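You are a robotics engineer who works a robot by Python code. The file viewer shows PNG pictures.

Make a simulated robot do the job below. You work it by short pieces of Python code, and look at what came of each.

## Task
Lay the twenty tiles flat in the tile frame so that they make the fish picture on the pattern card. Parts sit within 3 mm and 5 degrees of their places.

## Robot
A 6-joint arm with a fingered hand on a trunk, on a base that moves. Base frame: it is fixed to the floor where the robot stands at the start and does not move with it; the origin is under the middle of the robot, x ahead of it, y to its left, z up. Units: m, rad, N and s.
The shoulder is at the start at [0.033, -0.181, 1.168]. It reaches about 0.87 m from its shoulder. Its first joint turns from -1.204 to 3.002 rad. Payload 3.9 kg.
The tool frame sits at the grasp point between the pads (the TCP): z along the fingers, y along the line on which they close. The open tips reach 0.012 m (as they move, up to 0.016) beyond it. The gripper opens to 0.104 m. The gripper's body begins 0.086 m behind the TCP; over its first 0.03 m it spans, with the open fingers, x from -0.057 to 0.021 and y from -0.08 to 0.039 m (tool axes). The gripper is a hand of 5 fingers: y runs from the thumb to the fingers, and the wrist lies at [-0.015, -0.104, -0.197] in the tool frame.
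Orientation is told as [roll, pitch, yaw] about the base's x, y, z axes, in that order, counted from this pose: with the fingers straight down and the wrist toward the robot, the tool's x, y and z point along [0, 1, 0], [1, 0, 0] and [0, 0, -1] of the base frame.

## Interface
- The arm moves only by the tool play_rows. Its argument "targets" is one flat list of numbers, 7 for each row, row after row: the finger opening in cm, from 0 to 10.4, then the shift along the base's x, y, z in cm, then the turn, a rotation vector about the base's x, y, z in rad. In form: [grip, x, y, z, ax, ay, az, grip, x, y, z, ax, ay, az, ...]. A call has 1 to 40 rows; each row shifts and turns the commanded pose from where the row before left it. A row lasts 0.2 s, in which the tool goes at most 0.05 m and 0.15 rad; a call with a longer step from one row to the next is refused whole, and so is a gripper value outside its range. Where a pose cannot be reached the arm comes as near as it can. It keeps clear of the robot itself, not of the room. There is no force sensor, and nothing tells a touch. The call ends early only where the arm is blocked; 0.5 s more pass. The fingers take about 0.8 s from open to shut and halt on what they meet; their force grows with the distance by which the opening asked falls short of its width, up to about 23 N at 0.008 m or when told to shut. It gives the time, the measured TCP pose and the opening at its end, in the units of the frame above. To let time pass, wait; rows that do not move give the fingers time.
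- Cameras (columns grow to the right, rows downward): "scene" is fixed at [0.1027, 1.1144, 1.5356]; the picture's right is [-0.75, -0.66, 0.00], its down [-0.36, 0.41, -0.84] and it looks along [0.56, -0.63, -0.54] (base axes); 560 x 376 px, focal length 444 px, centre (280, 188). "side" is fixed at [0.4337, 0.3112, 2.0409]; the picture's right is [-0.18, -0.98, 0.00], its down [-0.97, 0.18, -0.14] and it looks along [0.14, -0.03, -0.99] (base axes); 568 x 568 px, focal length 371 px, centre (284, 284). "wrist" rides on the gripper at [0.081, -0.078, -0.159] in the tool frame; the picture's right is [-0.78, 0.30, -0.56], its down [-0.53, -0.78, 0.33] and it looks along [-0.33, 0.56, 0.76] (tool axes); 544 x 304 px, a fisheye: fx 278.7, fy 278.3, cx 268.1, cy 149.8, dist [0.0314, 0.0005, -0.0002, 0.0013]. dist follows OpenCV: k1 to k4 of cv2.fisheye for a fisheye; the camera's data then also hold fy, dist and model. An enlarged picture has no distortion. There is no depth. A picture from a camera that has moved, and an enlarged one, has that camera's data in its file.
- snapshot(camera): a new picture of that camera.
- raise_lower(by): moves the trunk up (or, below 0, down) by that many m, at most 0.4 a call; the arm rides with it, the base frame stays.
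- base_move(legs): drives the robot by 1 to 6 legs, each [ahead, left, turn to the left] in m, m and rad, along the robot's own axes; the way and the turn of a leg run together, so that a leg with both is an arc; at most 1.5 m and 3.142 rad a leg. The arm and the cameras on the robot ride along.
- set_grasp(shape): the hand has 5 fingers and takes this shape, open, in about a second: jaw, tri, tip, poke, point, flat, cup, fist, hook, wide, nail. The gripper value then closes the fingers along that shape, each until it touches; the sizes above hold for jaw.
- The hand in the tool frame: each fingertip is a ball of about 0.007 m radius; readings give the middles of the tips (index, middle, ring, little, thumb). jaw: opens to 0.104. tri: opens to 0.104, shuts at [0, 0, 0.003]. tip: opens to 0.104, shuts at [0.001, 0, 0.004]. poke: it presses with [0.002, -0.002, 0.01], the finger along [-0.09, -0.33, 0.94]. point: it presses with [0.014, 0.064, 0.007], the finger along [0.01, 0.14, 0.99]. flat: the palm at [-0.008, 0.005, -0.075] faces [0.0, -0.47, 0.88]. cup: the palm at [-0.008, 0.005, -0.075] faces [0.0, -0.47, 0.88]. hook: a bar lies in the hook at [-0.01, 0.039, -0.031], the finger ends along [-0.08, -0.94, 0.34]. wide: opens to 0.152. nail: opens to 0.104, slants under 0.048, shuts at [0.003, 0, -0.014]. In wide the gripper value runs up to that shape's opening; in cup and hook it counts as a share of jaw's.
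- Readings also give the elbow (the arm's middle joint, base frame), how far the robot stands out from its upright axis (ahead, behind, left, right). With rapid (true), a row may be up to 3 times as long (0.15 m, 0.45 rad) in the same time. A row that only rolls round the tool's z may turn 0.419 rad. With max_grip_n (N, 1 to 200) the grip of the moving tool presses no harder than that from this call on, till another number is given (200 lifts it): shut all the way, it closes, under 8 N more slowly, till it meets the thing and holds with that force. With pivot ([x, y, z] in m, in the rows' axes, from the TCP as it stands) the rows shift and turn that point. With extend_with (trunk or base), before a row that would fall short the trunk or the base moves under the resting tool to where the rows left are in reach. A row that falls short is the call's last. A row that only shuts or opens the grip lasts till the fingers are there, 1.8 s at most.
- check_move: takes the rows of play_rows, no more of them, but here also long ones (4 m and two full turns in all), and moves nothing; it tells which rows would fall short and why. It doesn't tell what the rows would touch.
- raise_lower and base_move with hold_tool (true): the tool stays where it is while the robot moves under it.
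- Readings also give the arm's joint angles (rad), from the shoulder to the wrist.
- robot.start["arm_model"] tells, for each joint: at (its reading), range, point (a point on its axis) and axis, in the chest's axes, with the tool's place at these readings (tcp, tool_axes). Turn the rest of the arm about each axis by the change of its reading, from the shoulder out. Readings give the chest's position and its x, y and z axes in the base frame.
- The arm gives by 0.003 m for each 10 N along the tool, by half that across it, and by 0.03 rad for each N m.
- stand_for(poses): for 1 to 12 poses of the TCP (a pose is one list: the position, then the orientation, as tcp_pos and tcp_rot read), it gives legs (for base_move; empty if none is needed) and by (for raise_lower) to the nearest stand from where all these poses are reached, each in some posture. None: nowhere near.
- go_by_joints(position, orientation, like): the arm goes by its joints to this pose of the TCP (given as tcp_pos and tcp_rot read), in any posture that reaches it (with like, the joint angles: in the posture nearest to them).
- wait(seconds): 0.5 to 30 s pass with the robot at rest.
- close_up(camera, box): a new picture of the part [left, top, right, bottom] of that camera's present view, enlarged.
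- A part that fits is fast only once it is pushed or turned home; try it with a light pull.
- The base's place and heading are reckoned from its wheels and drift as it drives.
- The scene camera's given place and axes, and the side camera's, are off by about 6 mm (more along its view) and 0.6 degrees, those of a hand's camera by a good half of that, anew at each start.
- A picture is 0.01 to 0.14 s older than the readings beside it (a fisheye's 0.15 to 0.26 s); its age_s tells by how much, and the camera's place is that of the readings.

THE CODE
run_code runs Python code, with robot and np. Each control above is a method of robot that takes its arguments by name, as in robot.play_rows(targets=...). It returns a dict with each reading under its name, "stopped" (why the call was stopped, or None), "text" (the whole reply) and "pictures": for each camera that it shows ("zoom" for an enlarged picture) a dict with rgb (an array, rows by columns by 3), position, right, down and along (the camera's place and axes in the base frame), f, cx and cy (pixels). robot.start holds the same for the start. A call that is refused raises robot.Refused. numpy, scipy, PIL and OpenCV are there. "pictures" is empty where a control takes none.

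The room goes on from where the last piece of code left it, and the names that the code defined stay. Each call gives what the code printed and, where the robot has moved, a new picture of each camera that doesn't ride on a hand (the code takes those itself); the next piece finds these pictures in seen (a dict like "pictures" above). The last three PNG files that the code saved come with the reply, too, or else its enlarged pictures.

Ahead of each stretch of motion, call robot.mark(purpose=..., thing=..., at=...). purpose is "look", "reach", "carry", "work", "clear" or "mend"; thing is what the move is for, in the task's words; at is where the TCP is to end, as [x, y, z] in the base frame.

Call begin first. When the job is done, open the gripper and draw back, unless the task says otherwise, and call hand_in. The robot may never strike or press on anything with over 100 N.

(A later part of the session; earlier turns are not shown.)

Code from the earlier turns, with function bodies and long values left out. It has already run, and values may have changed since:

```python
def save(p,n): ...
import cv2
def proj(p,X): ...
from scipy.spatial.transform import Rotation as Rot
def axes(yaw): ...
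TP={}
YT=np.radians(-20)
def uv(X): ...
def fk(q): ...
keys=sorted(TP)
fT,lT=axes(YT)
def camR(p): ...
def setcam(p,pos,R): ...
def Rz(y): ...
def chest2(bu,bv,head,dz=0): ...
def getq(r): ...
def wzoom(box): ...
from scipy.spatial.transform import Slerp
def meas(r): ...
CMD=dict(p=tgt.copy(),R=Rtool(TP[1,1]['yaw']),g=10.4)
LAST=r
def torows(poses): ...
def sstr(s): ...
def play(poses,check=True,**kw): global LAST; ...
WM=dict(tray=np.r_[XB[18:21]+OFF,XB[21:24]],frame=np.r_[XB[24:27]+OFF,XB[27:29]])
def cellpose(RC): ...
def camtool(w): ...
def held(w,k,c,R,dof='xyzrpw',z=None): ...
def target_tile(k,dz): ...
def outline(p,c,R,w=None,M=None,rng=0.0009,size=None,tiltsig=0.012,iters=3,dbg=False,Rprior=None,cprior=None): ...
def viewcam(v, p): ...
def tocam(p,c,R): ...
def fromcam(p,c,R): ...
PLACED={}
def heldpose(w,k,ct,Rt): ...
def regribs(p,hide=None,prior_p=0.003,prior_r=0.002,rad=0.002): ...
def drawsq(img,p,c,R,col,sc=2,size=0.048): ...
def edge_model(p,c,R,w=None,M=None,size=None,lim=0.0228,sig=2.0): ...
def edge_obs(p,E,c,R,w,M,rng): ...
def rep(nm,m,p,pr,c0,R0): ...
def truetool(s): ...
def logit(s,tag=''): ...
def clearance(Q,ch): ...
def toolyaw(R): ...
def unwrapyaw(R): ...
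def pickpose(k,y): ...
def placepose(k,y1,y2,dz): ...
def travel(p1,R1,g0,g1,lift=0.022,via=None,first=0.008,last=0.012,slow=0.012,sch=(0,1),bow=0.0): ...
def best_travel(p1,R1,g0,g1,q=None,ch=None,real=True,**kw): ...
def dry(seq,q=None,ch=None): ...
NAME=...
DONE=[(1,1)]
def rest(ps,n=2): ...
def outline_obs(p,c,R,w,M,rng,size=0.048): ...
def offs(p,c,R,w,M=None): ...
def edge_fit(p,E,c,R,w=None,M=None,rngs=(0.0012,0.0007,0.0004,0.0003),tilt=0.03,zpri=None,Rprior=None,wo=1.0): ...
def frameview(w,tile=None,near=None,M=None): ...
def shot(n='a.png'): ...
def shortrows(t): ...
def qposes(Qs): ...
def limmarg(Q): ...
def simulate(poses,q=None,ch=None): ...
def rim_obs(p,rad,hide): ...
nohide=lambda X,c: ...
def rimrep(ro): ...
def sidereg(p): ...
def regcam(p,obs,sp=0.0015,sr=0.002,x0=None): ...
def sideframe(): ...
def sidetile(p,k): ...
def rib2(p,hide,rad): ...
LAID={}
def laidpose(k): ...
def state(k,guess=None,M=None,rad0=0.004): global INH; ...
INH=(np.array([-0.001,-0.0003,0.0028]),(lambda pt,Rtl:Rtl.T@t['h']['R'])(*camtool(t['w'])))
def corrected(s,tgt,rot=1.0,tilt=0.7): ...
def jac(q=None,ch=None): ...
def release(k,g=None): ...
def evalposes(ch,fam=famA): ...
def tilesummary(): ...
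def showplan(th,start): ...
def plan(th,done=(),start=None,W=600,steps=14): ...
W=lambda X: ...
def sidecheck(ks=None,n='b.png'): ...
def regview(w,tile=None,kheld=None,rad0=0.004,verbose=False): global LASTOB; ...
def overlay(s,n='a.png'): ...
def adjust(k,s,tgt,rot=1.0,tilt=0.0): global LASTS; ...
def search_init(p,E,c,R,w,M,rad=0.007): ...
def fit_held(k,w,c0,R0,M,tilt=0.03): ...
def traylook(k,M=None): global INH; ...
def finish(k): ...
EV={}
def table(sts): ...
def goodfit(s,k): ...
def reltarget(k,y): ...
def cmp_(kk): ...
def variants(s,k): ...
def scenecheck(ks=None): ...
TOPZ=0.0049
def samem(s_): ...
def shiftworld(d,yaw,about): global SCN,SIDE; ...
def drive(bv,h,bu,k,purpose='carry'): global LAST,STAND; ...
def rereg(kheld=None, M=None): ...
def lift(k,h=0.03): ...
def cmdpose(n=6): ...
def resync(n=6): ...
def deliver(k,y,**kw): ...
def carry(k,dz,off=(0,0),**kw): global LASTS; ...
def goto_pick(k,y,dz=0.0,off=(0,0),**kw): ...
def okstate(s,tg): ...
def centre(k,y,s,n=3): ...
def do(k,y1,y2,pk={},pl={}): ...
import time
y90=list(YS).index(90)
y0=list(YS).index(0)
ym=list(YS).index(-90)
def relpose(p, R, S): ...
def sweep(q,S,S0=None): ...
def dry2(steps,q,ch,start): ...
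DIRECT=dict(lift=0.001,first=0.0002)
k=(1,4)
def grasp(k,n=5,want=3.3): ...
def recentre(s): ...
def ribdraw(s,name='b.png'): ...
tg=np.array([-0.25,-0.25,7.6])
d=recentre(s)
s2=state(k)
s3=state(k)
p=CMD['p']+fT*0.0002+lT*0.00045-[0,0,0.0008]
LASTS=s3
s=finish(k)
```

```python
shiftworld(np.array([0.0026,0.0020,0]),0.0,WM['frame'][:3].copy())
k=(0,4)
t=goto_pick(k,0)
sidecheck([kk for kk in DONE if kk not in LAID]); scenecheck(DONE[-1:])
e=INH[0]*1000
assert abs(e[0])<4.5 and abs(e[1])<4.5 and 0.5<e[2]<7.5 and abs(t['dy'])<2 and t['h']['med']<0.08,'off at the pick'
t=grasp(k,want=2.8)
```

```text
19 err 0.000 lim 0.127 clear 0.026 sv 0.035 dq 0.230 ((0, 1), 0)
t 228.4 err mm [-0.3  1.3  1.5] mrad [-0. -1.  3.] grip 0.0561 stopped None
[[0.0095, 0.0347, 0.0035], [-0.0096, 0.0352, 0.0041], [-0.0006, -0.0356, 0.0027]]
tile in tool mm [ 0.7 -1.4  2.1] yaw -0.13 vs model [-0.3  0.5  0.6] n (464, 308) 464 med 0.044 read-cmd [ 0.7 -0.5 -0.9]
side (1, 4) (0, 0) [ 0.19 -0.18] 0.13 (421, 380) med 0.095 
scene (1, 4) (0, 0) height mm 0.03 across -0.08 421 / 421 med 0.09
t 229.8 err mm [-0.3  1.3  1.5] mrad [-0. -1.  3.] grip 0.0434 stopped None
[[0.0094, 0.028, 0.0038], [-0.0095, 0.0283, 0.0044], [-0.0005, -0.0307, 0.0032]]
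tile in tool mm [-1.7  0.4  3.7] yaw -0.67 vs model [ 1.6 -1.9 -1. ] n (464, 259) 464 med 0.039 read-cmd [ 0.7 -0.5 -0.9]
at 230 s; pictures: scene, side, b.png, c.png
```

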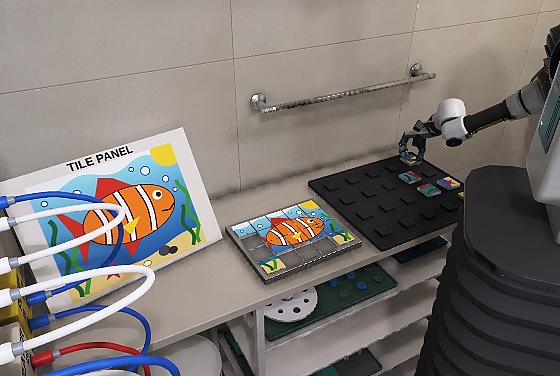

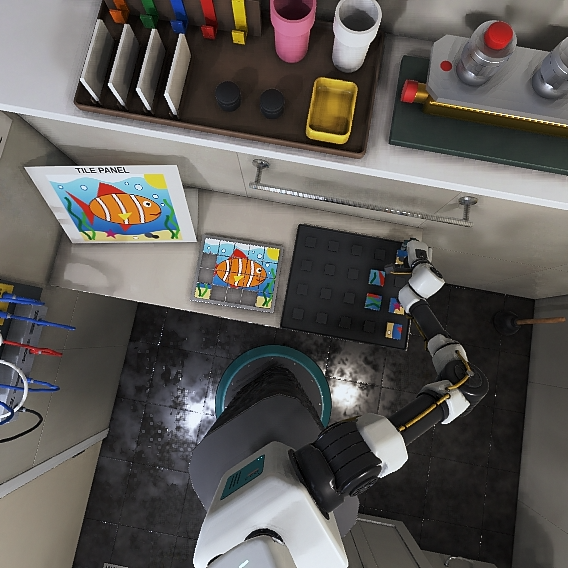

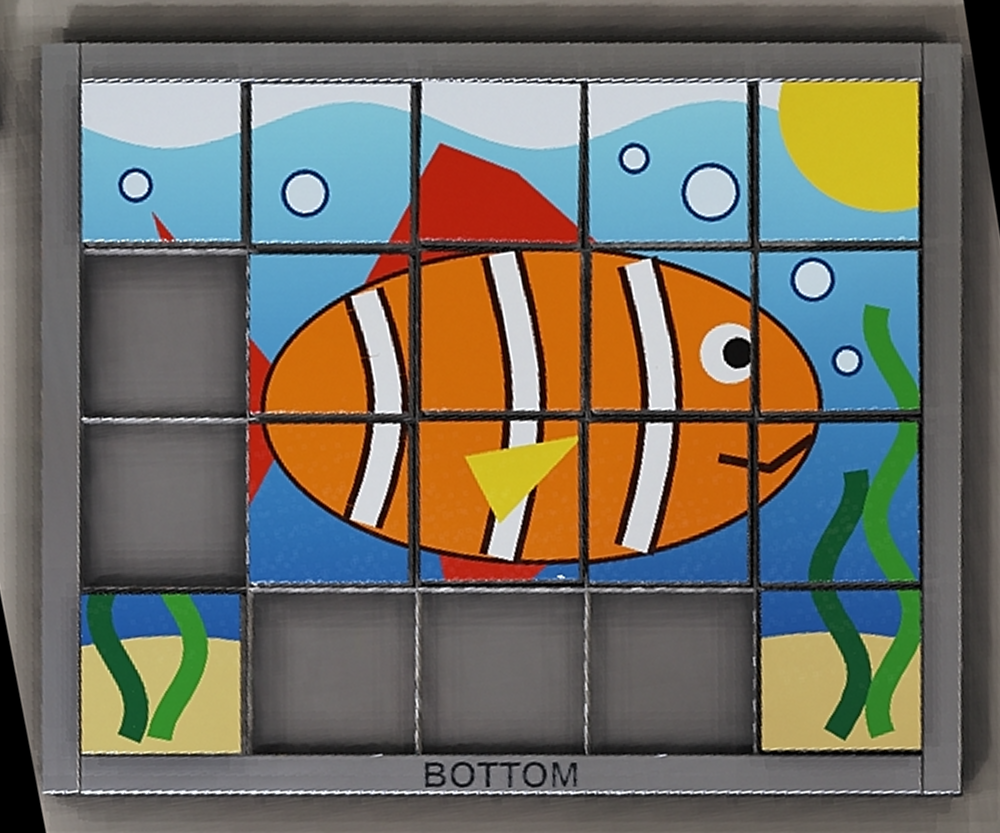

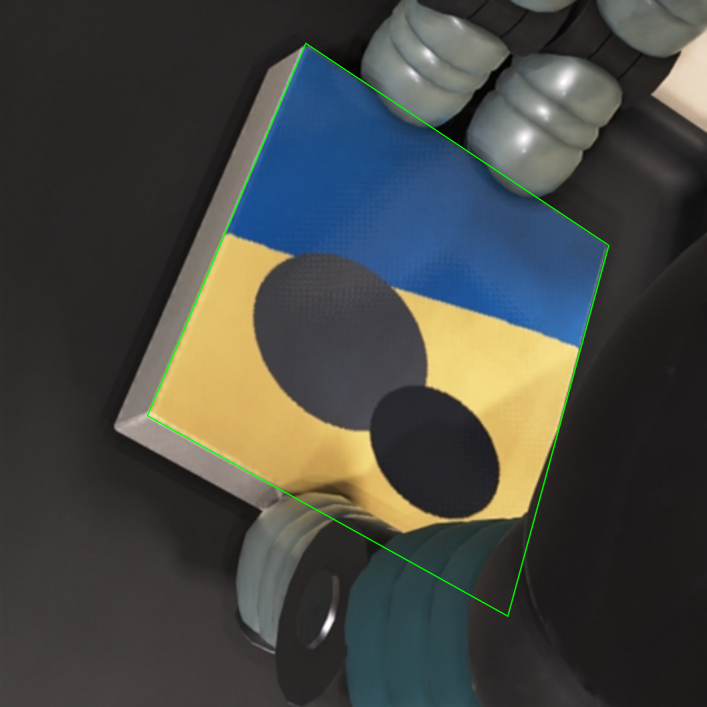

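```python
I=lambda k:keys.index(k)
def margins(S):
    if S not in EV: EV[S]=evalposes(chest2(S[2],S[0],np.radians(S[1])))
    P,Q=EV[S]
    return dict(Apl=Q[I((0,4)),y0],Bpk=P[I((1,3)),y0],Bpl=Q[I((1,3)),y0],Epk=P[I((2,4)),y0],Epl=Q[I((2,4)),ym],Dpk=P[I((2,3)),y0],Dpl=Q[I((2,3)),ym],Fpk=P[I((3,4)),ym],Fpl=Q[I((3,4)),y0],F2pk=P[I((3,4)),y0],F2pl=Q[I((3,4)),y90])
t0=time.time(); res=[]
for bu in (-0.14,-0.12,-0.10,-0.08,-0.06):
  for bv in (0.62,0.645,0.67,0.695,0.72):
    for h in (18,22,26,30,34,38,42):
        S=(bv,h,bu); res.append((S,margins(S)))
print(time.time()-t0)
def top(names,n=5):
    rr=sorted(res,key=lambda r:-min(r[1][a] for a in names))[:n]
    print(names)
    for S,m in rr: print('  ',S,{a:round(float(max(m[a],-1)),1) for a in m})
top(['Apl','Bpk','Bpl','Epk','Epl','Dpk','Dpl','Fpk','Fpl'])
top(['Apl','Bpk','Bpl','Epk'])
top(['Apl','Bpk','Bpl','Epk','Epl'])
top(['Epl','Dpk','Dpl','Fpk','Fpl'])
top(['Apl','Epk','Epl','Dpk','Dpl','Fpk','Fpl'])
top(['Apl','Bpk','Bpl','Epk','Dpk','Dpl'])
```

```text
Traceback (most recent call last):
  File "code125", line 10, in <module>
    S=(bv,h,bu); res.append((S,margins(S)))
                               ~~~~~~~^^^
  File "code125", line 4, in margins
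    P,Q=EV[S]
    ^^^
ValueError: too many values to unpack (expected 2)
at 230 s; pictures: none, as the robot has not moved
```

```python
def margins(S):
    if S not in EV: EV[S]=evalposes(chest2(S[2],S[0],np.radians(S[1])))
    P,Q=EV[S][:2]
    return dict(Apl=Q[I((0,4)),y0],Bpk=P[I((1,3)),y0],Bpl=Q[I((1,3)),y0],Epk=P[I((2,4)),y0],Epl=Q[I((2,4)),ym],Dpk=P[I((2,3)),y0],Dpl=Q[I((2,3)),ym],Fpk=P[I((3,4)),ym],Fpl=Q[I((3,4)),y0],F2pk=P[I((3,4)),y0],F2pl=Q[I((3,4)),y90])
t0=time.time(); res=[]
for bu in (-0.14,-0.12,-0.10,-0.08,-0.06):
  for bv in (0.62,0.645,0.67,0.695,0.72):
    for h in (18,22,26,30,34,38,42):
        S=(bv,h,bu); res.append((S,margins(S)))
print(time.time()-t0)
def top(names,n=5):
    rr=sorted(res,key=lambda r:-min(r[1][a] for a in names))[:n]
    print(names)
    for S,m in rr: print('  ',S,{a:round(float(max(m[a],-1)),1) for a in m})
top(['Apl','Bpk','Bpl','Epk','Epl','Dpk','Dpl','Fpk','Fpl'])
top(['Apl','Bpk','Bpl','Epk'])
top(['Apl','Bpk','Bpl','Epk','Epl'])
top(['Epl','Dpk','Dpl','Fpk','Fpl'])
top(['Apl','Epk','Epl','Dpk','Dpl','Fpk','Fpl'])
top(['Apl','Bpk','Bpl','Epk','Dpk','Dpl'])
```

```text
16.774773597717285
['Apl', 'Bpk', 'Bpl', 'Epk', 'Epl', 'Dpk', 'Dpl', 'Fpk', 'Fpl']
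   (0.645, 34, -0.1) {'Apl': 4.9, 'Bpk': 1.0, 'Bpl': 4.4, 'Epk': 1.1, 'Epl': 1.3, 'Dpk': 0.3, 'Dpl': 1.3, 'Fpk': 0.8, 'Fpl': 0.9, 'F2pk': -1.0, 'F2pl': 4.7}
   (0.67, 30, -0.08) {'Apl': 4.7, 'Bpk': 0.8, 'Bpl': 2.5, 'Epk': 0.8, 'Epl': -0.4, 'Dpk': 0.5, 'Dpl': 1.8, 'Fpk': 1.3, 'Fpl': -0.3, 'F2pk': -1.0, 'F2pl': 4.7}
   (0.645, 30, -0.08) {'Apl': 2.3, 'Bpk': 1.4, 'Bpl': 1.4, 'Epk': 1.2, 'Epl': -1.0, 'Dpk': 0.5, 'Dpl': 1.6, 'Fpk': 1.1, 'Fpl': -1.0, 'F2pk': -1.0, 'F2pl': 4.9}
   (0.67, 26, -0.08) {'Apl': 2.2, 'Bpk': 0.2, 'Bpl': 0.7, 'Epk': 0.7, 'Epl': -1.0, 'Dpk': 1.2, 'Dpl': 0.6, 'Fpk': 2.0, 'Fpl': -1.0, 'F2pk': -1.0, 'F2pl': 5.0}
   (0.67, 26, -0.06) {'Apl': 1.4, 'Bpk': 1.3, 'Bpl': -0.3, 'Epk': 1.2, 'Epl': -1.0, 'Dpk': 0.8, 'Dpl': -0.5, 'Fpk': 1.6, 'Fpl': -1.0, 'F2pk': -1.0, 'F2pl': 4.9}
['Apl', 'Bpk', 'Bpl', 'Epk']
   (0.67, 30, -0.06) {'Apl': 3.7, 'Bpk': 1.3, 'Bpl': 1.3, 'Epk': 1.3, 'Epl': -1.0, 'Dpk': -1.0, 'Dpl': 0.2, 'Fpk': -1.0, 'Fpl': -1.0, 'F2pk': -1.0, 'F2pl': 4.5}
   (0.645, 30, -0.08) {'Apl': 2.3, 'Bpk': 1.4, 'Bpl': 1.4, 'Epk': 1.2, 'Epl': -1.0, 'Dpk': 0.5, 'Dpl': 1.6, 'Fpk': 1.1, 'Fpl': -1.0, 'F2pk': -1.0, 'F2pl': 4.9}
   (0.67, 34, -0.06) {'Apl': 4.5, 'Bpk': 1.2, 'Bpl': 3.3, 'Epk': 1.2, 'Epl': -0.2, 'Dpk': -1.0, 'Dpl': 1.6, 'Fpk': -1.0, 'Fpl': 0.8, 'F2pk': -1.0, 'F2pl': 4.1}
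   (0.645, 34, -0.08) {'Apl': 4.6, 'Bpk': 1.3, 'Bpl': 3.2, 'Epk': 1.0, 'Epl': 0.1, 'Dpk': -1.0, 'Dpl': 2.2, 'Fpk': -1.0, 'Fpl': -0.3, 'F2pk': -1.0, 'F2pl': 4.6}
   (0.62, 38, -0.12) {'Apl': 5.0, 'Bpk': 1.0, 'Bpl': 4.2, 'Epk': 1.1, 'Epl': 1.3, 'Dpk': -1.0, 'Dpl': -1.0, 'Fpk': -1.0, 'Fpl': 2.5, 'F2pk': -1.0, 'F2pl': 4.5}
['Apl', 'Bpk', 'Bpl', 'Epk', 'Epl']
   (0.62, 38, -0.12) {'Apl': 5.0, 'Bpk': 1.0, 'Bpl': 4.2, 'Epk': 1.1, 'Epl': 1.3, 'Dpk': -1.0, 'Dpl': -1.0, 'Fpk': -1.0, 'Fpl': 2.5, 'F2pk': -1.0, 'F2pl': 4.5}
   (0.645, 34, -0.1) {'Apl': 4.9, 'Bpk': 1.0, 'Bpl': 4.4, 'Epk': 1.1, 'Epl': 1.3, 'Dpk': 0.3, 'Dpl': 1.3, 'Fpk': 0.8, 'Fpl': 0.9, 'F2pk': -1.0, 'F2pl': 4.7}
   (0.62, 34, -0.12) {'Apl': 4.2, 'Bpk': 0.9, 'Bpl': 3.9, 'Epk': 1.2, 'Epl': 1.9, 'Dpk': 0.7, 'Dpl': -1.0, 'Fpk': 1.5, 'Fpl': 0.7, 'F2pk': -1.0, 'F2pl': 4.6}
   (0.62, 34, -0.1) {'Apl': 3.2, 'Bpk': 1.4, 'Bpl': 3.5, 'Epk': 0.8, 'Epl': 1.0, 'Dpk': -1.0, 'Dpl': -1.0, 'Fpk': 0.6, 'Fpl': -0.9, 'F2pk': -1.0, 'F2pl': 4.9}
   (0.645, 38, -0.1) {'Apl': 4.7, 'Bpk': 1.0, 'Bpl': 4.7, 'Epk': 1.1, 'Epl': 0.8, 'Dpk': -1.0, 'Dpl': 2.1, 'Fpk': -1.0, 'Fpl': 3.3, 'F2pk': -1.0, 'F2pl': 4.3}
['Epl', 'Dpk', 'Dpl', 'Fpk', 'Fpl']
   (0.695, 30, -0.12) {'Apl': 5.0, 'Bpk': -1.0, 'Bpl': 4.4, 'Epk': -1.0, 'Epl': 1.9, 'Dpk': 1.2, 'Dpl': 1.2, 'Fpk': 1.9, 'Fpl': 4.0, 'F2pk': 1.0, 'F2pl': 4.3}
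   (0.72, 30, -0.1) {'Apl': 4.7, 'Bpk': -1.0, 'Bpl': 4.8, 'Epk': -1.0, 'Epl': 1.5, 'Dpk': 1.2, 'Dpl': 2.8, 'Fpk': 1.7, 'Fpl': 5.0, 'F2pk': -1.0, 'F2pl': 4.2}
   (0.695, 38, -0.14) {'Apl': 4.4, 'Bpk': -1.0, 'Bpl': 4.6, 'Epk': -1.0, 'Epl': 1.2, 'Dpk': 1.0, 'Dpl': 1.8, 'Fpk': 1.5, 'Fpl': 5.0, 'F2pk': -1.0, 'F2pl': 3.7}
   (0.695, 30, -0.1) {'Apl': 4.9, 'Bpk': -1.0, 'Bpl': 4.6, 'Epk': -1.0, 'Epl': 1.6, 'Dpk': 1.0, 'Dpl': 2.2, 'Fpk': 1.8, 'Fpl': 2.9, 'F2pk': 0.7, 'F2pl': 4.5}
   (0.695, 34, -0.12) {'Apl': 4.7, 'Bpk': -1.0, 'Bpl': 4.6, 'Epk': -1.0, 'Epl': 1.4, 'Dpk': 1.0, 'Dpl': 2.0, 'Fpk': 1.6, 'Fpl': 5.0, 'F2pk': 0.8, 'F2pl': 4.1}
['Apl', 'Epk', 'Epl', 'Dpk', 'Dpl', 'Fpk', 'Fpl']
   (0.645, 34, -0.1) {'Apl': 4.9, 'Bpk': 1.0, 'Bpl': 4.4, 'Epk': 1.1, 'Epl': 1.3, 'Dpk': 0.3, 'Dpl': 1.3, 'Fpk': 0.8, 'Fpl': 0.9, 'F2pk': -1.0, 'F2pl': 4.7}
   (0.67, 30, -0.08) {'Apl': 4.7, 'Bpk': 0.8, 'Bpl': 2.5, 'Epk': 0.8, 'Epl': -0.4, 'Dpk': 0.5, 'Dpl': 1.8, 'Fpk': 1.3, 'Fpl': -0.3, 'F2pk': -1.0, 'F2pl': 4.7}
   (0.645, 30, -0.08) {'Apl': 2.3, 'Bpk': 1.4, 'Bpl': 1.4, 'Epk': 1.2, 'Epl': -1.0, 'Dpk': 0.5, 'Dpl': 1.6, 'Fpk': 1.1, 'Fpl': -1.0, 'F2pk': -1.0, 'F2pl': 4.9}
   (0.67, 26, -0.08) {'Apl': 2.2, 'Bpk': 0.2, 'Bpl': 0.7, 'Epk': 0.7, 'Epl': -1.0, 'Dpk': 1.2, 'Dpl': 0.6, 'Fpk': 2.0, 'Fpl': -1.0, 'F2pk': -1.0, 'F2pl': 5.0}
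   (0.67, 26, -0.06) {'Apl': 1.4, 'Bpk': 1.3, 'Bpl': -0.3, 'Epk': 1.2, 'Epl': -1.0, 'Dpk': 0.8, 'Dpl': -0.5, 'Fpk': 1.6, 'Fpl': -1.0, 'F2pk': -1.0, 'F2pl': 4.9}
['Apl', 'Bpk', 'Bpl', 'Epk', 'Dpk', 'Dpl']
   (0.67, 30, -0.08) {'Apl': 4.7, 'Bpk': 0.8, 'Bpl': 2.5, 'Epk': 0.8, 'Epl': -0.4, 'Dpk': 0.5, 'Dpl': 1.8, 'Fpk': 1.3, 'Fpl': -0.3, 'F2pk': -1.0, 'F2pl': 4.7}
   (0.645, 30, -0.08) {'Apl': 2.3, 'Bpk': 1.4, 'Bpl': 1.4, 'Epk': 1.2, 'Epl': -1.0, 'Dpk': 0.5, 'Dpl': 1.6, 'Fpk': 1.1, 'Fpl': -1.0, 'F2pk': -1.0, 'F2pl': 4.9}
   (0.645, 34, -0.1) {'Apl': 4.9, 'Bpk': 1.0, 'Bpl': 4.4, 'Epk': 1.1, 'Epl': 1.3, 'Dpk': 0.3, 'Dpl': 1.3, 'Fpk': 0.8, 'Fpl': 0.9, 'F2pk': -1.0, 'F2pl': 4.7}
   (0.67, 26, -0.08) {'Apl': 2.2, 'Bpk': 0.2, 'Bpl': 0.7, 'Epk': 0.7, 'Epl': -1.0, 'Dpk': 1.2, 'Dpl': 0.6, 'Fpk': 2.0, 'Fpl': -1.0, 'F2pk': -1.0, 'F2pl': 5.0}
   (0.67, 26, -0.06) {'Apl': 1.4, 'Bpk': 1.3, 'Bpl': -0.3, 'Epk': 1.2, 'Epl': -1.0, 'Dpk': 0.8, 'Dpl': -0.5, 'Fpk': 1.6, 'Fpl': -1.0, 'F2pk': -1.0, 'F2pl': 4.9}
at 230 s; pictures: none, as the robot has not moved
```

```python
def sidefloor(px,z=0.0):
    c=seen['side']; d=np.array(c['along'])+np.array(c['right'])*(px[0]-c['cx'])/c['f']+np.array(c['down'])*(px[1]-c['cy'])/c['f']
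    P=np.array(c['position']); return np.round(uv(P+d*(z-P[2])/d[2]),3)
for px in [(140,305),(108,435),(75,560),(285,501),(403,520),(440,565)]: print(px,sidefloor(px))
for S4 in [(0.635,35,-0.10),(0.63,35,-0.105),(0.645,34,-0.10)]:
    print(S4,{a:round(float(v),1) for a,v in margins(S4).items()})
    ch4=chest2(S4[2],S4[0],np.radians(S4[1]))
    pH,RH=placepose((0,4),0,0,0.03); p1,R1=relpose(pH,RH,S4); print(np.round(uv(p1),3))
    q1=dry2([('pre',(p1,R1),dict(lift=0.008,last=0.0002))],getq(LAST),None,(CMD['p'],CMD['R'])); print(sweep(q1,S4))
    q2=dry2([('placeA',placepose((0,4),0,0,0.01),DIRECT),('pickB',pickpose((1,3),0),{}),('placeB',placepose((1,3),0,0,0.01),{}),('pickE',pickpose((2,4),0),{}),('placeE',placepose((2,4),0,-90,0.01),{})],q1,ch4,(pH,RH))
```

```text
(140, 305) [0.341 1.252 0.   ]
(108, 435) [-0.354  1.267  0.   ]
(75, 560) [-0.966  1.29   0.   ]
(285, 501) [-0.517  0.297  0.   ]
(403, 520) [-0.506 -0.311  0.   ]
(440, 565) [-0.682 -0.519  0.   ]
(0.635, 35, -0.1) {'Apl': 4.9, 'Bpk': 1.2, 'Bpl': 4.4, 'Epk': 1.1, 'Epl': 1.3, 'Dpk': -9.0, 'Dpl': 1.0, 'Fpk': -9.0, 'Fpl': 0.7, 'F2pk': -9.0, 'F2pl': 4.7}
[0.499 0.428 0.854]
pre 12 err 0.000 lim 0.444 clear 0.032 sv 0.031 dq 0.203 [-0.17  0.21  1.87 -0.21 -1.17  0.71] ((0, 1), 0.08)
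[np.float64(0.184), np.float64(0.199), np.float64(0.214), np.float64(0.229), np.float64(0.231), np.float64(0.215)]
placeA 3 err 0.000 lim 0.416 clear 0.211 sv 0.124 dq 0.037 [-0.18  0.2   1.81 -0.23 -1.1   0.73] ((0, 1), 0)
pickB 14 err 0.000 lim 0.423 clear 0.137 sv 0.029 dq 0.357 [-0.09  1.02  0.8   1.36 -0.48 -0.21] ((0, 0.5), 0.04)
placeB 17 err 0.000 lim 0.350 clear 0.038 sv 0.030 dq 0.305 [ 0.35 -0.03  1.19 -0.45 -1.01  0.73] ((0, 1), 0.04)
pickE 19 err 0.000 lim 0.350 clear 0.040 sv 0.013 dq 1.177 [-0.5   1.19  0.81  2.21 -0.36 -0.72] ((0.7, 1), 0.08)
placeE no path
(0.63, 35, -0.105) {'Apl': 5.0, 'Bpk': 1.2, 'Bpl': 4.3, 'Epk': 1.1, 'Epl': 1.4, 'Dpk': -9.0, 'Dpl': -9.0, 'Fpk': 0.5, 'Fpl': 0.7, 'F2pk': -9.0, 'F2pl': 4.7}
[0.503 0.433 0.854]
pre 13 err 0.000 lim 0.421 clear 0.030 sv 0.033 dq 0.194 [-0.15  0.2   1.85 -0.22 -1.17  0.71] ((0, 1), 0.08)
[np.float64(0.181), np.float64(0.196), np.float64(0.211), np.float64(0.228), np.float64(0.23), np.float64(0.215)]
placeA 3 err 0.000 lim 0.395 clear 0.211 sv 0.125 dq 0.037 [-0.16  0.19  1.79 -0.24 -1.1   0.73] ((0, 1), 0)
pickB 14 err 0.000 lim 0.401 clear 0.137 sv 0.029 dq 0.341 [-0.06  1.01  0.79  1.33 -0.49 -0.2 ] ((0, 0.3), 0.04)
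placeB 17 err 0.000 lim 0.360 clear 0.038 sv 0.031 dq 0.289 [ 0.38 -0.03  1.15 -0.46 -1.    0.74] ((0, 1), 0.04)
pickE 19 err 0.000 lim 0.360 clear 0.040 sv 0.011 dq 0.949 [-0.5   1.18  0.83  2.14 -0.35 -0.66] ((0.7, 1), 0.08)
placeE 19 err 0.000 lim 0.113 clear 0.132 sv 0.008 dq 1.201 [ 0.49 -0.14  0.94 -0.65 -1.85  2.21] ((0.25, 1), 0.08)
(0.645, 34, -0.1) {'Apl': 4.9, 'Bpk': 1.0, 'Bpl': 4.4, 'Epk': 1.1, 'Epl': 1.3, 'Dpk': 0.3, 'Dpl': 1.3, 'Fpk': 0.8, 'Fpl': 0.9, 'F2pk': -9.0, 'F2pl': 4.7}
[0.5   0.427 0.854]
pre 12 err 0.000 lim 0.472 clear 0.032 sv 0.031 dq 0.202 [-0.17  0.22  1.87 -0.2  -1.16  0.7 ] ((0, 1), 0.08)
[np.float64(0.183), np.float64(0.197), np.float64(0.213), np.float64(0.229), np.float64(0.231), np.float64(0.215)]
placeA 3 err 0.000 lim 0.445 clear 0.211 sv 0.124 dq 0.037 [-0.18  0.21  1.81 -0.21 -1.09  0.72] ((0, 1), 0)
pickB 14 err 0.000 lim 0.451 clear 0.137 sv 0.025 dq 0.358 [ 0.02  1.01  0.71  1.39 -0.52 -0.34] ((0, 0.5), 0.04)
placeB 17 err 0.000 lim 0.346 clear 0.038 sv 0.027 dq 0.390 [ 0.35 -0.03  1.2  -0.44 -1.01  0.71] ((0, 0.3), 0)
pickE 19 err 0.000 lim 0.346 clear 0.040 sv 0.016 dq 0.788 [-0.38  1.16  0.72  2.14 -0.43 -0.76] ((0.7, 1), 0.08)
placeE 25 err 0.000 lim 0.100 clear 0.065 sv 0.010 dq 1.180 [ 0.46 -0.14  1.   -0.66 -1.86  2.18] ((0, 0.3), 0.08)
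at 230 s; pictures: none, as the robot has not moved
```

```python
def curved(p0,R0,p1,R1,g0,g1,du,dv,dy,a=0.5,lift=0.022,first=0.008,last=0.012,sch=(0,1),step=0.045,dzb=0.0):
    # smooth path with a sideways bulge (du,dv) and a yaw bulge dy, peak at fraction a
    zt=max(p0[2],p1[2])+lift; y0_=toolyaw(R0); y1_=y0_+((toolyaw(R1)-y0_+np.pi)%(2*np.pi)-np.pi)
    N=120; ts=np.linspace(0,1,N); ex=np.log(0.5)/np.log(a); b=np.sin(np.pi*ts**ex)
    sy=np.clip((ts-sch[0])/(sch[1]-sch[0]),0,1)
    P=p0[None]+(p1-p0)[None]*ts[:,None]+np.outer(b,fT*du+lT*dv); P[:,2]=zt+dzb*b
    dR=Rot.from_matrix(Rz(-(y1_-y0_))@R1@R0.T).as_rotvec()
    Rs=[Rz((y1_-y0_)*s_+dy*b_)@Rot.from_rotvec(dR*t).as_matrix()@R0 for t,s_,b_ in zip(ts,sy,b)]
    return P,Rs
def curved_rows(p0,R0,p1,R1,g0,g1,q0,ch,du,dv,dy,a,sch=(0,1),lift=0.022,dqmax=0.22):
    P,Rs=curved(p0,R0,p1,R1,g0,g1,du,dv,dy,a,lift=lift,sch=sch)
    head=[(p0+[0,0,0.008],R0),((p0+P[2])/2*[1,1,0]+[0,0,P[0,2]-0.003],Rs[1])]
    dense=head+[(P[i],Rs[i]) for i in range(3,len(P)-1,3)]+[(p1*[1,1,0]+[0,0,P[-1,2]-0.004],R1),(p1+[0,0,0.008],R1),(p1,R1)]
    s=simulate([(p,R,g1) for p,R in dense],q0,ch)
    return dense,s
S4=(0.63,35,-0.102); ch4=chest2(S4[2],S4[0],np.radians(S4[1]))
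pH,RH=placepose((0,4),0,0,0.03); p1,R1=relpose(pH,RH,S4)
q1=dry2([('pre',(p1,R1),dict(lift=0.008,last=0.0002))],getq(LAST),None,(CMD['p'],CMD['R']))
q2=dry2([('placeA',placepose((0,4),0,0,0.01),DIRECT),('pickB',pickpose((1,3),0),{}),('placeB',placepose((1,3),0,0,0.01),{})],q1,ch4,(pH,RH))
a0=placepose((1,3),0,0,0.01); a1=pickpose((2,4),0)
t0=time.time(); out=[]
for du in (0,0.05,0.09):
  for dy in (-0.3,0,0.3,0.6):
    for a in (0.6,0.8):
        dense,s_=curved_rows(*a0,*a1,5.6,5.6,q2,ch4,du,0,dy,a)
        print(du,dy,a,sstr(s_),np.round(s_['Q'][-1],2))
print(time.time()-t0)
```

```text
pre 13 err 0.000 lim 0.409 clear 0.031 sv 0.033 dq 0.192 [-0.15  0.19  1.85 -0.22 -1.17  0.71] ((0, 1), 0.08)
placeA 3 err 0.000 lim 0.384 clear 0.211 sv 0.125 dq 0.037 [-0.17  0.18  1.8  -0.24 -1.1   0.73] ((0, 1), 0)
pickB 14 err 0.000 lim 0.390 clear 0.137 sv 0.030 dq 0.343 [-0.09  1.02  0.82  1.33 -0.47 -0.17] ((0, 0.5), 0.04)
placeB 17 err 0.000 lim 0.345 clear 0.038 sv 0.031 dq 0.289 [ 0.37 -0.03  1.17 -0.46 -1.01  0.74] ((0, 1), 0.04)
0 -0.3 0.6 err 0.002 lim 0.133 clear 0.041 sv 0.000 dq 0.219 [-0.96  1.3   1.15 -0.5  -0.05  2.44]
0 -0.3 0.8 err 0.002 lim 0.118 clear 0.041 sv 0.000 dq 0.191 [-0.93  1.26  1.09 -0.35 -0.02  2.28]
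0 0 0.6 err 0.005 lim 0.219 clear 0.041 sv 0.000 dq 0.245 [-0.89  1.26  1.21 -0.34 -0.02  2.08]
0 0 0.8 err 0.005 lim 0.219 clear 0.041 sv 0.000 dq 0.245 [-0.89  1.26  1.21 -0.34 -0.02  2.08]
0 0.3 0.6 err 0.002 lim 0.284 clear 0.041 sv 0.000 dq 0.184 [-0.87  1.24  1.24  0.03  0.09  1.51]
0 0.3 0.8 err 0.000 lim 0.280 clear 0.041 sv 0.001 dq 0.161 [-0.37  1.    0.44 -0.57  0.54  1.8 ]
0 0.6 0.6 err 0.000 lim 0.039 clear 0.041 sv 0.010 dq 0.427 [-0.52  1.19  0.84  2.18 -0.33 -0.67]
0 0.6 0.8 err 0.005 lim 0.148 clear 0.041 sv 0.000 dq 0.282 [-1.    1.48  1.5   1.35  0.1   0.21]
0.05 -0.3 0.6 err 0.007 lim 0.175 clear 0.041 sv 0.000 dq 0.459 [-0.98  1.33  1.17  1.3   0.06  0.56]
0.05 -0.3 0.8 err 0.000 lim 0.343 clear 0.041 sv 0.012 dq 1.156 [-0.52  1.19  0.84  2.18 -0.33 -0.67]
0.05 0 0.6 err 0.005 lim 0.225 clear 0.041 sv 0.000 dq 0.332 [-0.93  1.35  1.19  1.51  0.01  0.33]
0.05 0 0.8 err 0.000 lim 0.343 clear 0.041 sv 0.014 dq 0.415 [-0.52  1.19  0.84  2.18 -0.33 -0.67]
0.05 0.3 0.6 err 0.000 lim 0.339 clear 0.041 sv 0.012 dq 0.257 [-0.52  1.19  0.84  2.18 -0.33 -0.67]
0.05 0.3 0.8 err 0.000 lim 0.343 clear 0.041 sv 0.024 dq 0.232 [-0.52  1.19  0.84  2.18 -0.33 -0.67]
0.05 0.6 0.6 err 0.000 lim 0.323 clear 0.041 sv 0.024 dq 0.232 [-0.52  1.19  0.84  2.18 -0.33 -0.67]
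0.05 0.6 0.8 err 0.000 lim 0.343 clear 0.041 sv 0.024 dq 0.250 [-0.52  1.19  0.84  2.18 -0.33 -0.67]
0.09 -0.3 0.6 err 0.008 lim 0.193 clear 0.041 sv 0.000 dq 0.427 [-0.96  1.33  1.17  1.37  0.05  0.49]
0.09 -0.3 0.8 err 0.000 lim 0.343 clear 0.041 sv 0.015 dq 0.743 [-0.52  1.19  0.84  2.18 -0.33 -0.67]
0.09 0 0.6 err 0.000 lim 0.343 clear 0.041 sv 0.012 dq 0.503 [-0.52  1.19  0.84  2.18 -0.33 -0.67]
0.09 0 0.8 err 0.000 lim 0.343 clear 0.041 sv 0.023 dq 0.404 [-0.52  1.19  0.84  2.18 -0.33 -0.67]
0.09 0.3 0.6 err 0.000 lim 0.343 clear 0.041 sv 0.022 dq 0.232 [-0.52  1.19  0.84  2.18 -0.33 -0.67]
0.09 0.3 0.8 err 0.000 lim 0.343 clear 0.041 sv 0.024 dq 0.232 [-0.52  1.19  0.84  2.18 -0.33 -0.67]
0.09 0.6 0.6 err 0.000 lim 0.343 clear 0.041 sv 0.024 dq 0.232 [-0.52  1.19  0.84  2.18 -0.33 -0.67]
0.09 0.6 0.8 err 0.014 lim 0.343 clear 0.041 sv 0.009 dq 0.249 [ 0.32  1.03  0.48  1.67 -0.95 -1.21]
0.6647803783416748
at 230 s; pictures: none, as the robot has not moved
```

```python
k=(0,4)
pH,RH=placepose(k,0,0,0.028); p1,R1=relpose(pH,RH,S4)
ps,s_,o=best_travel(p1,R1,0,0,lift=0.006,last=0.0002); print(len(ps),sstr(s_),o,[round(p[2],3) for p,_,_ in ps])
robot.mark(purpose='carry',thing=NAME[k],at=[float(v) for v in pH-[0,0,0.022]])
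r=play(ps); print(np.array(r['fingertips'])[[0,1,4]].tolist())
assert 0.041<LAST['grip_width']<0.047
r=drive(S4[0],S4[1],S4[2],k); print(np.array(r['fingertips'])[[0,1,4]].tolist())
rereg(k)
CMD['R']=meas(LAST)[1]; resync(8)
print(np.round(uv(CMD['p']),4), np.round(uv(placepose(k,0,0,0.028)[0]),4))
s=state(k); overlay(s)
```

```text
12 err 0.000 lim 0.406 clear 0.032 sv 0.033 dq 0.175 ((0, 1), 0.08) [np.float64(0.831), np.float64(0.851), np.float64(0.858), np.float64(0.858), np.float64(0.858), np.float64(0.858), np.float64(0.858), np.float64(0.858), np.float64(0.858), np.float64(0.858), np.float64(0.855), np.float64(0.852)]
t 233.2 err mm [ 0.  -0.1 -0.7] mrad [ 2. -2. -3.] grip 0.0434 stopped None
[[0.0094, 0.028, 0.0038], [-0.0082, 0.0277, 0.0036], [-0.0005, -0.0307, 0.0032]]
base [-0.104   0.6343] 35.07 t 235.4 stopped None tcp err [-0.9 -0.3 -1.1] [ 2. -4. -3.] grip 0.0434
[[0.0094, 0.028, 0.0038], [-0.0082, 0.0277, 0.0036], [-0.0005, -0.0307, 0.0032]]
   (1, 1) [-3.9  1.9 -0.5] 0.05
   (0, 0) [-4.2  2.1 -0.3] 0.05
   (0, 1) [-5.4  2.3  2.1] -0.03
   (2, 0) [-3.6  1.8 -0.8] 0.46
   (2, 1) [-4.5  2.3  0. ] 0.08
   (1, 2) [-5.9  3.   1.6] 0.0
   (1, 0) [-3.8  2.  -0.7] -0.03
   (3, 2) [-5.1  2.2  0.7] 0.09
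shift [-4.6  2.2  0. ] yaw 0.06 dz 0.3
resync [-0.2 -2.3 -0.4]
[0.4101 0.5761 0.852 ] [0.4066 0.5738 0.8524]
TILE-CELL mm [ 2.25  0.63 26.94] deg [ 0.51  0.19 -0.33] | n (464, 249) med 0.028 inhand [-1.7  0.   3.8] 
    {'ribs': 6, 'rims': 42, 'tiles': (6, 581), 'med': 0.042} sig [0.05 0.06 0.1 ] dx [-0.8  0.1  0.3  0.  -0.6  1.1]
at 235 s; pictures: scene, side, a.png
```

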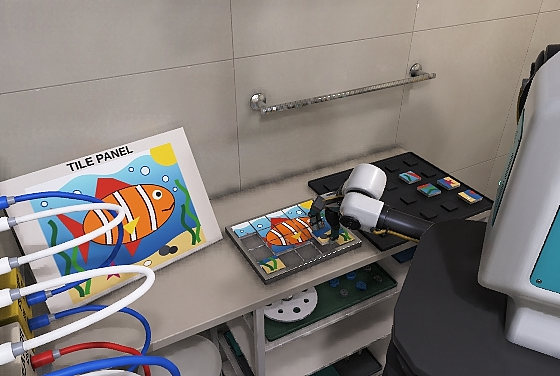

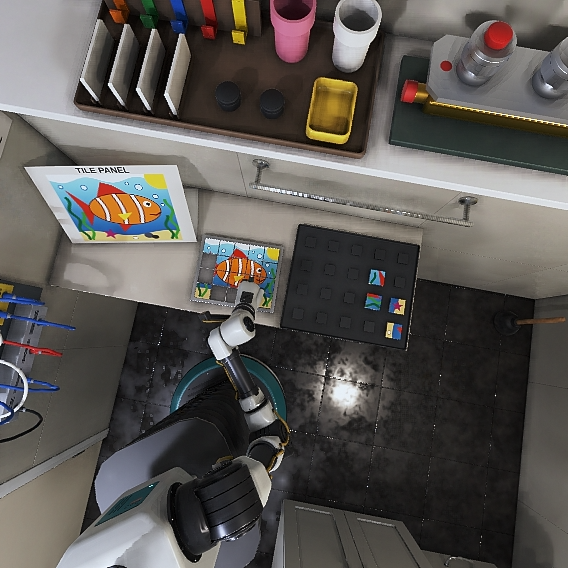

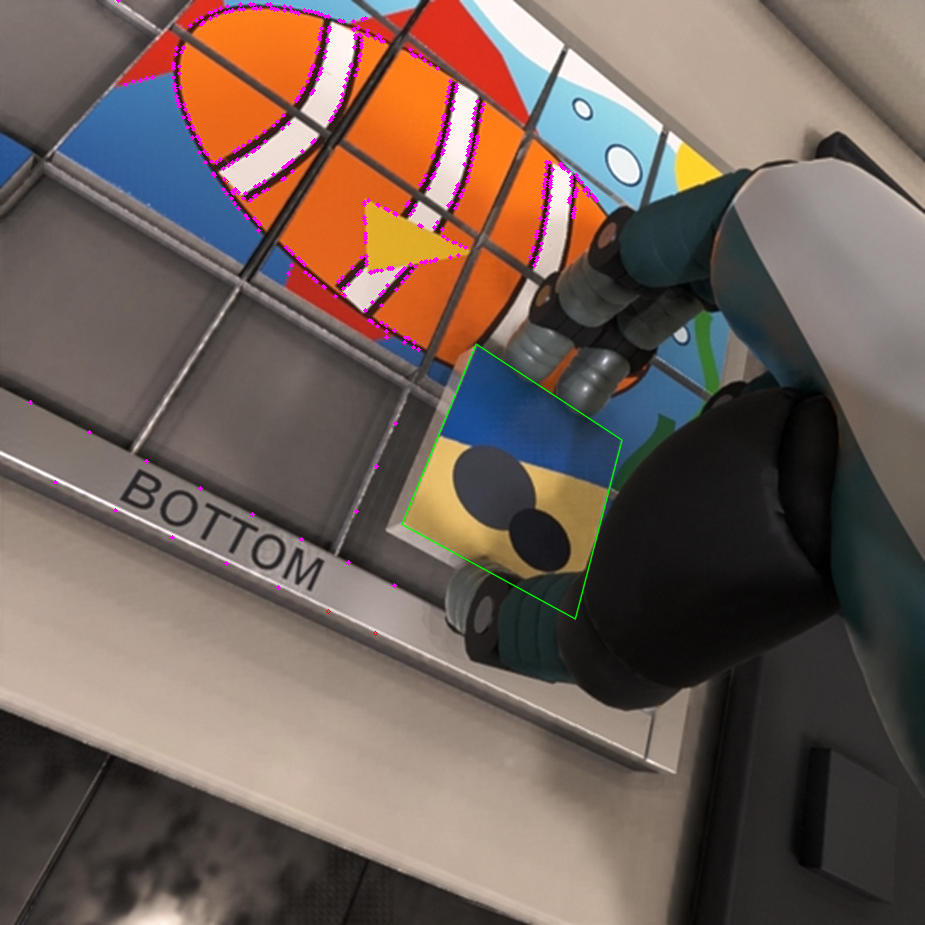

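```python
def reltarget(k,y):
    R,C=TP[k]['cell']; d={0:(-1,0),90:(0,-1),-90:(0,1)}[y]
    Hh=lambda c: 8.0 if c in PLACED else (4.8 if not(0<=c[0]<4 and 0<=c[1]<5) else 0.8)
    b=8+INH[0][2]*1000
    z=max(3.6,Hh((R+d[0],C+d[1]))-(b-11.8)+1.0,Hh((R-d[0],C-d[1]))-(b-12.7)+1.0)
    return np.array([-0.25*(R==0)+0.25*(R==3),-0.25*(C==0)+0.25*(C==4),z])
tg=reltarget(k,0); print(tg)
robot.mark(purpose='carry',thing=NAME[k],at=[float(v) for v in corrected(s,tg)[0]])
s=adjust(k,s,tg+[0,0,0.7])
s,ok=centre(k,0,s)
if ok: s=finish(k)
```

```text
[0.25   0.     9.0092]
t 236.4 err mm [ 0.2 -1.3 -0.4] mrad [-1.  1. -2.] grip 0.0434 stopped None
[[0.0094, 0.028, 0.0038], [-0.0082, 0.0277, 0.0036], [-0.0005, -0.0307, 0.0032]]
TILE-CELL mm [-0.47  1.43 10.4 ] deg [ 0.73 -0.05 -0.26] | n (464, 252) med 0.032 inhand [-1.7  0.1  3.8] 
    {'ribs': 3, 'rims': 40, 'tiles': (7, 642), 'med': 0.044} sig [0.05 0.05 0.09] dx [-1.2  1.9  1.6 -2.4 -1.9  0.3]
   true-cmd [-2.63  1.21  0.18] [-3.5 -1.3 -0.6]
target [0.25  0.    9.046]
t 237.1 err mm [-1.1 -1.   0.2] mrad [-2.  2. -0.] grip 0.0434 stopped None
[[0.0094, 0.028, 0.0038], [-0.0082, 0.0277, 0.0036], [-0.0005, -0.0307, 0.0032]]
TILE-CELL mm [ 0.95 -0.92  8.37] deg [ 0.78 -0.06 -0.22] | n (464, 253) med 0.032 inhand [-1.7  0.1  3.7] 
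    {'ribs': 3, 'rims': 42, 'tiles': (8, 692), 'med': 0.04} sig [0.05 0.05 0.09] dx [-2.1  2.3  0.3 -1.5 -0.3  0.6]
   true-cmd [-1.93  0.28 -0.51] [-3.1 -1.3 -0.3]
t 237.8 err mm [-0.3 -0.9 -0. ] mrad [-1.  1. -4.] grip 0.0434 stopped None
[[0.0094, 0.028, 0.0038], [-0.0082, 0.0277, 0.0036], [-0.0005, -0.0307, 0.0032]]
TILE-CELL mm [0.04 0.1  9.16] deg [ 0.72 -0.11 -0.24] | n (464, 253) med 0.032 inhand [-1.7  0.1  3.8] 
    {'ribs': 3, 'rims': 42, 'tiles': (7, 647), 'med': 0.045} sig [0.05 0.05 0.09] dx [-1.5  1.9 -0.7 -1.2 -2.4  0.7]
   true-cmd [-2.16  0.4  -0.39] [-3.8 -2.  -0.6]
t 239.2 err mm [-0.1 -0.5 -0.1] mrad [-1.  0. -0.] grip 0.0559 stopped None
[[0.0094, 0.035, 0.0035], [-0.008, 0.0355, 0.0042], [0.0002, -0.0359, 0.0023]]
TILE-CELL mm [-0.12  0.6  -0.15] deg [ 0.13 -0.08  0.26] | n (464, 334) med 0.027 inhand [-1.5 -0.3 12.9] 
    {'ribs': 3, 'rims': 41, 'tiles': (7, 645), 'med': 0.046} sig [0.05 0.05 0.09] dx [-1.5  1.9 -0.8 -1.1 -2.2  0.5]
   true-cmd [-2.16  0.73 -0.59] [-4.1 -2.  -0.7]
FLAT
at 239 s; pictures: scene, side, a.png
```

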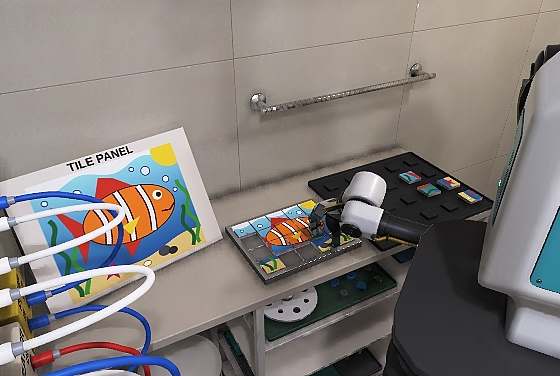

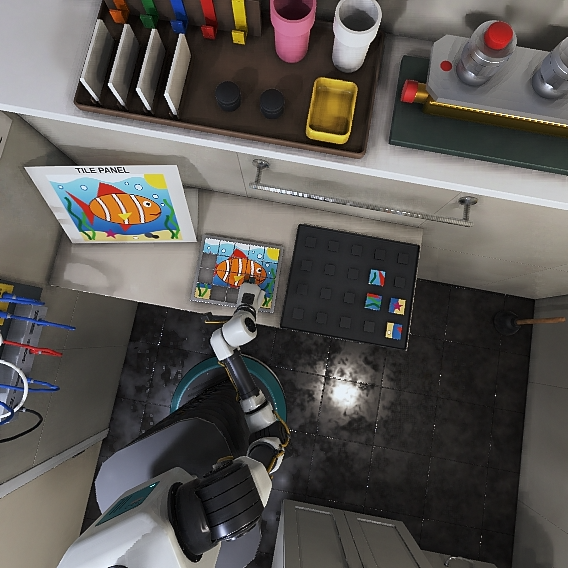

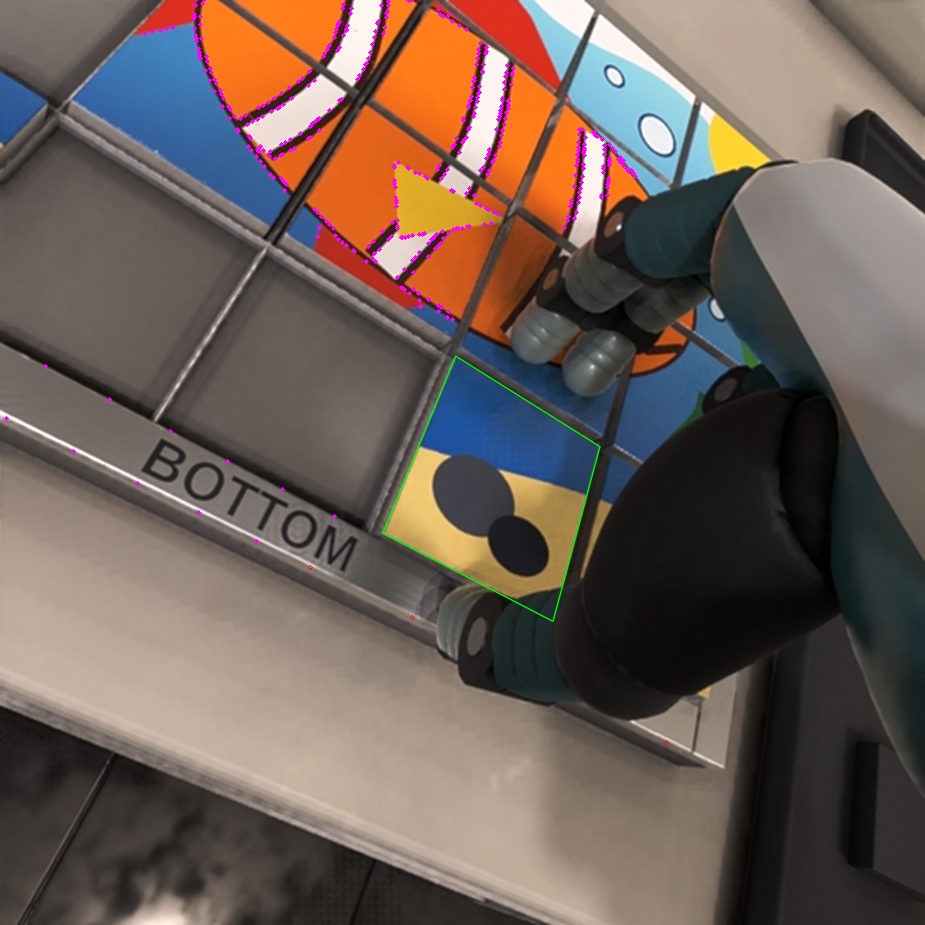

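```python
shiftworld(np.array([0.0011,-0.0010,0]),0.0,WM['frame'][:3].copy())
def curvy1(p0,R0,p1,R1,g0,g1,q0,ch,du,dy,a,sch,lift=0.022,dqmax=0.2):
    P,Rs=curved(p0,R0,p1,R1,g0,g1,du,0,dy,a,lift=lift,sch=sch)
    # round the two upper corners: height eases in over the first and last 25 mm of the way
    L=np.r_[0,np.cumsum(np.linalg.norm(np.diff(P[:,:2],axis=0),axis=1))]; zt=P[0,2]
    za,zb=p0[2]+0.008,p1[2]+0.012
    ease=lambda x: np.sqrt(1-(1-np.clip(x,0,1))**2)
    tt=np.unique(np.r_[np.linspace(0,1,50),np.linspace(0,1,12)**2*0.05,1-np.linspace(0,1,12)**2*0.05])*(len(P)-1)
    sl=Slerp(np.arange(len(P)),Rot.from_matrix(np.array(Rs)))
    def at(t):
        p=np.array([np.interp(t,np.arange(len(P)),P[:,i]) for i in range(3)]); l=np.interp(t,np.arange(len(P)),L)
        p[2]=min(za+(zt-za)*ease(l/0.012),zb+(zt-zb)*ease((L[-1]-l)/0.012)); return p,sl(t).as_matrix()
    D=[at(t) for t in tt]
    s=simulate([(p,R,g1) for p,R in D],q0,ch)
    if s['err']>3e-4: return None
    Q=np.array(s['Q'])[-len(D):]; pp=np.array([d[0] for d in D]); RR=Rot.from_matrix(np.array([d[1] for d in D]))
    dp=np.diff(pp,axis=0)
    c=np.maximum.reduce([np.linalg.norm(dp,axis=1)/0.044,np.abs(dp[:,2])/0.016,(RR[1:]*RR[:-1].inv()).magnitude()/0.138,np.abs(np.diff(Q,axis=0)).max(1)/dqmax])
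    C=np.r_[0,np.cumsum(c)]; n=int(np.ceil(C[-1]))
    ps=[(D[0][0],R0,g0)]+[at(np.interp(x,C,tt))+(g1,) for x in np.linspace(0,C[-1],n+1)[1:]]+[(p1,R1,g1)]
    if len(ps)>38: return None
    s=simulate(ps,q0,ch)
    return (ps,s) if s['err']<3e-4 else None
from scipy.spatial.transform import Slerp
def curvy(p1,R1,g0,g1,q=None,ch=None,real=True,lift=0.022,**kw):
    p0,R0=CMD['p'],CMD['R']; cand=[]
    turn=abs((toolyaw(R1)-toolyaw(R0)+np.pi)%(2*np.pi)-np.pi)>0.5
    a=0.78 if uv(p1)[1]<uv(p0)[1] else 0.22
    for sch in (((0,1),(0.3,1),(0.5,1),(0,0.7),(0,0.5)) if turn else ((0,1),)):
      for du in (0,0.03,0.06,0.09):
        for dy in (0,0.2,0.4):
            o=curvy1(p0,R0,p1,R1,g0,g1,q,ch,du,dy,a,sch,lift=lift)
            if o is None: continue
            ps,s=o; Q=np.array(s['Q'])
            if Q[:,4].max()>-0.05: continue
            m=min(s['lim']/0.1,s['sv']/0.035,s['clear']/0.015,0.25/max(s['dq'],1e-3),1.0)
            cand.append((m-0.01*len(ps)-0.2*du-0.05*dy,ps,s,(du,dy,sch)))
    cand.sort(key=lambda c:-c[0])
    for c in cand[:6]:
        if not real: return c[1],c[2],c[3]
        t=robot.check_move(targets=torows(c[1]))['text']
        if t.startswith('every row is in reach'): return c[1],c[2],c[3]
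        print(t[:300])
    raise Exception('no path')
best_travel0=best_travel
best_travel=curvy
try:
    q2=dry2([('pickB',pickpose((1,3),0),{}),('placeB',placepose((1,3),0,0,0.01),{}),('pickE',pickpose((2,4),0),{}),('placeE',placepose((2,4),0,-90,0.01),{})],getq(LAST),None,(CMD['p'],CMD['R']))
    ps,s_,o=curvy(*pickpose((1,3),0),5.6,5.6)
    for (p_,R_,g_),q_ in zip(ps,s_['Q'][-len(ps):]): print(np.round(uv(p_),3),round(np.degrees(toolyaw(R_)-YT)),np.round(q_,2))
finally: best_travel=best_travel0
```

```text
pickB 15 err 0.000 lim 0.415 clear 0.133 sv 0.028 dq 0.194 [-0.04  1.01  0.77  1.36 -0.49 -0.24] (0.03, 0, (0, 1))
placeB 17 err 0.000 lim 0.355 clear 0.040 sv 0.031 dq 0.199 [ 0.37 -0.03  1.17 -0.45 -1.01  0.73] (0.03, 0, (0, 1))
pickE 22 err 0.000 lim 0.356 clear 0.043 sv 0.029 dq 0.199 [-0.47  1.18  0.8   2.15 -0.37 -0.7 ] (0.06, 0.4, (0, 1))
placeE 25 err 0.000 lim 0.115 clear 0.135 sv 0.028 dq 0.196 [ 0.48 -0.14  0.96 -0.65 -1.86  2.2 ] (0.09, 0, (0, 1))
[0.408 0.575 0.842] 1 [-0.17  0.2   1.82 -0.23 -1.12  0.72]
[0.413 0.561 0.856] 1 [-0.18  0.26  1.87 -0.17 -1.16  0.74]
[0.427 0.521 0.856] 1 [-0.24  0.42  1.87 -0.06 -1.11  0.82]
[0.442 0.481 0.856] 1 [-0.31  0.59  1.84  0.05 -1.03  0.91]
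[0.458 0.442 0.856] 1 [-0.37  0.74  1.79  0.14 -0.92  0.99]
[0.475 0.403 0.856] 1 [-0.42  0.87  1.72  0.23 -0.8   1.04]
[0.494 0.364 0.856] 0 [-0.45  0.96  1.62  0.32 -0.69  1.04]
[0.514 0.327 0.856] 0 [-0.44  1.02  1.5   0.44 -0.59  0.96]
[0.533 0.289 0.856] 0 [-0.39  1.04  1.38  0.61 -0.52  0.79]
[0.546 0.258 0.856] 0 [-0.33  1.05  1.26  0.77 -0.49  0.59]
[0.554 0.23  0.856] 0 [-0.27  1.06  1.16  0.94 -0.48  0.4 ]
[0.555 0.201 0.856] 0 [-0.24  1.08  1.06  1.11 -0.47  0.21]
[0.55  0.173 0.855] 0 [-0.22  1.1   0.96  1.29 -0.46  0.01]
[0.548 0.166 0.839] 0 [-0.12  1.05  0.85  1.34 -0.48 -0.14]
[0.548 0.166 0.827] 0 [-0.04  1.01  0.77  1.36 -0.49 -0.24]
at 239 s; pictures: scene, side
```

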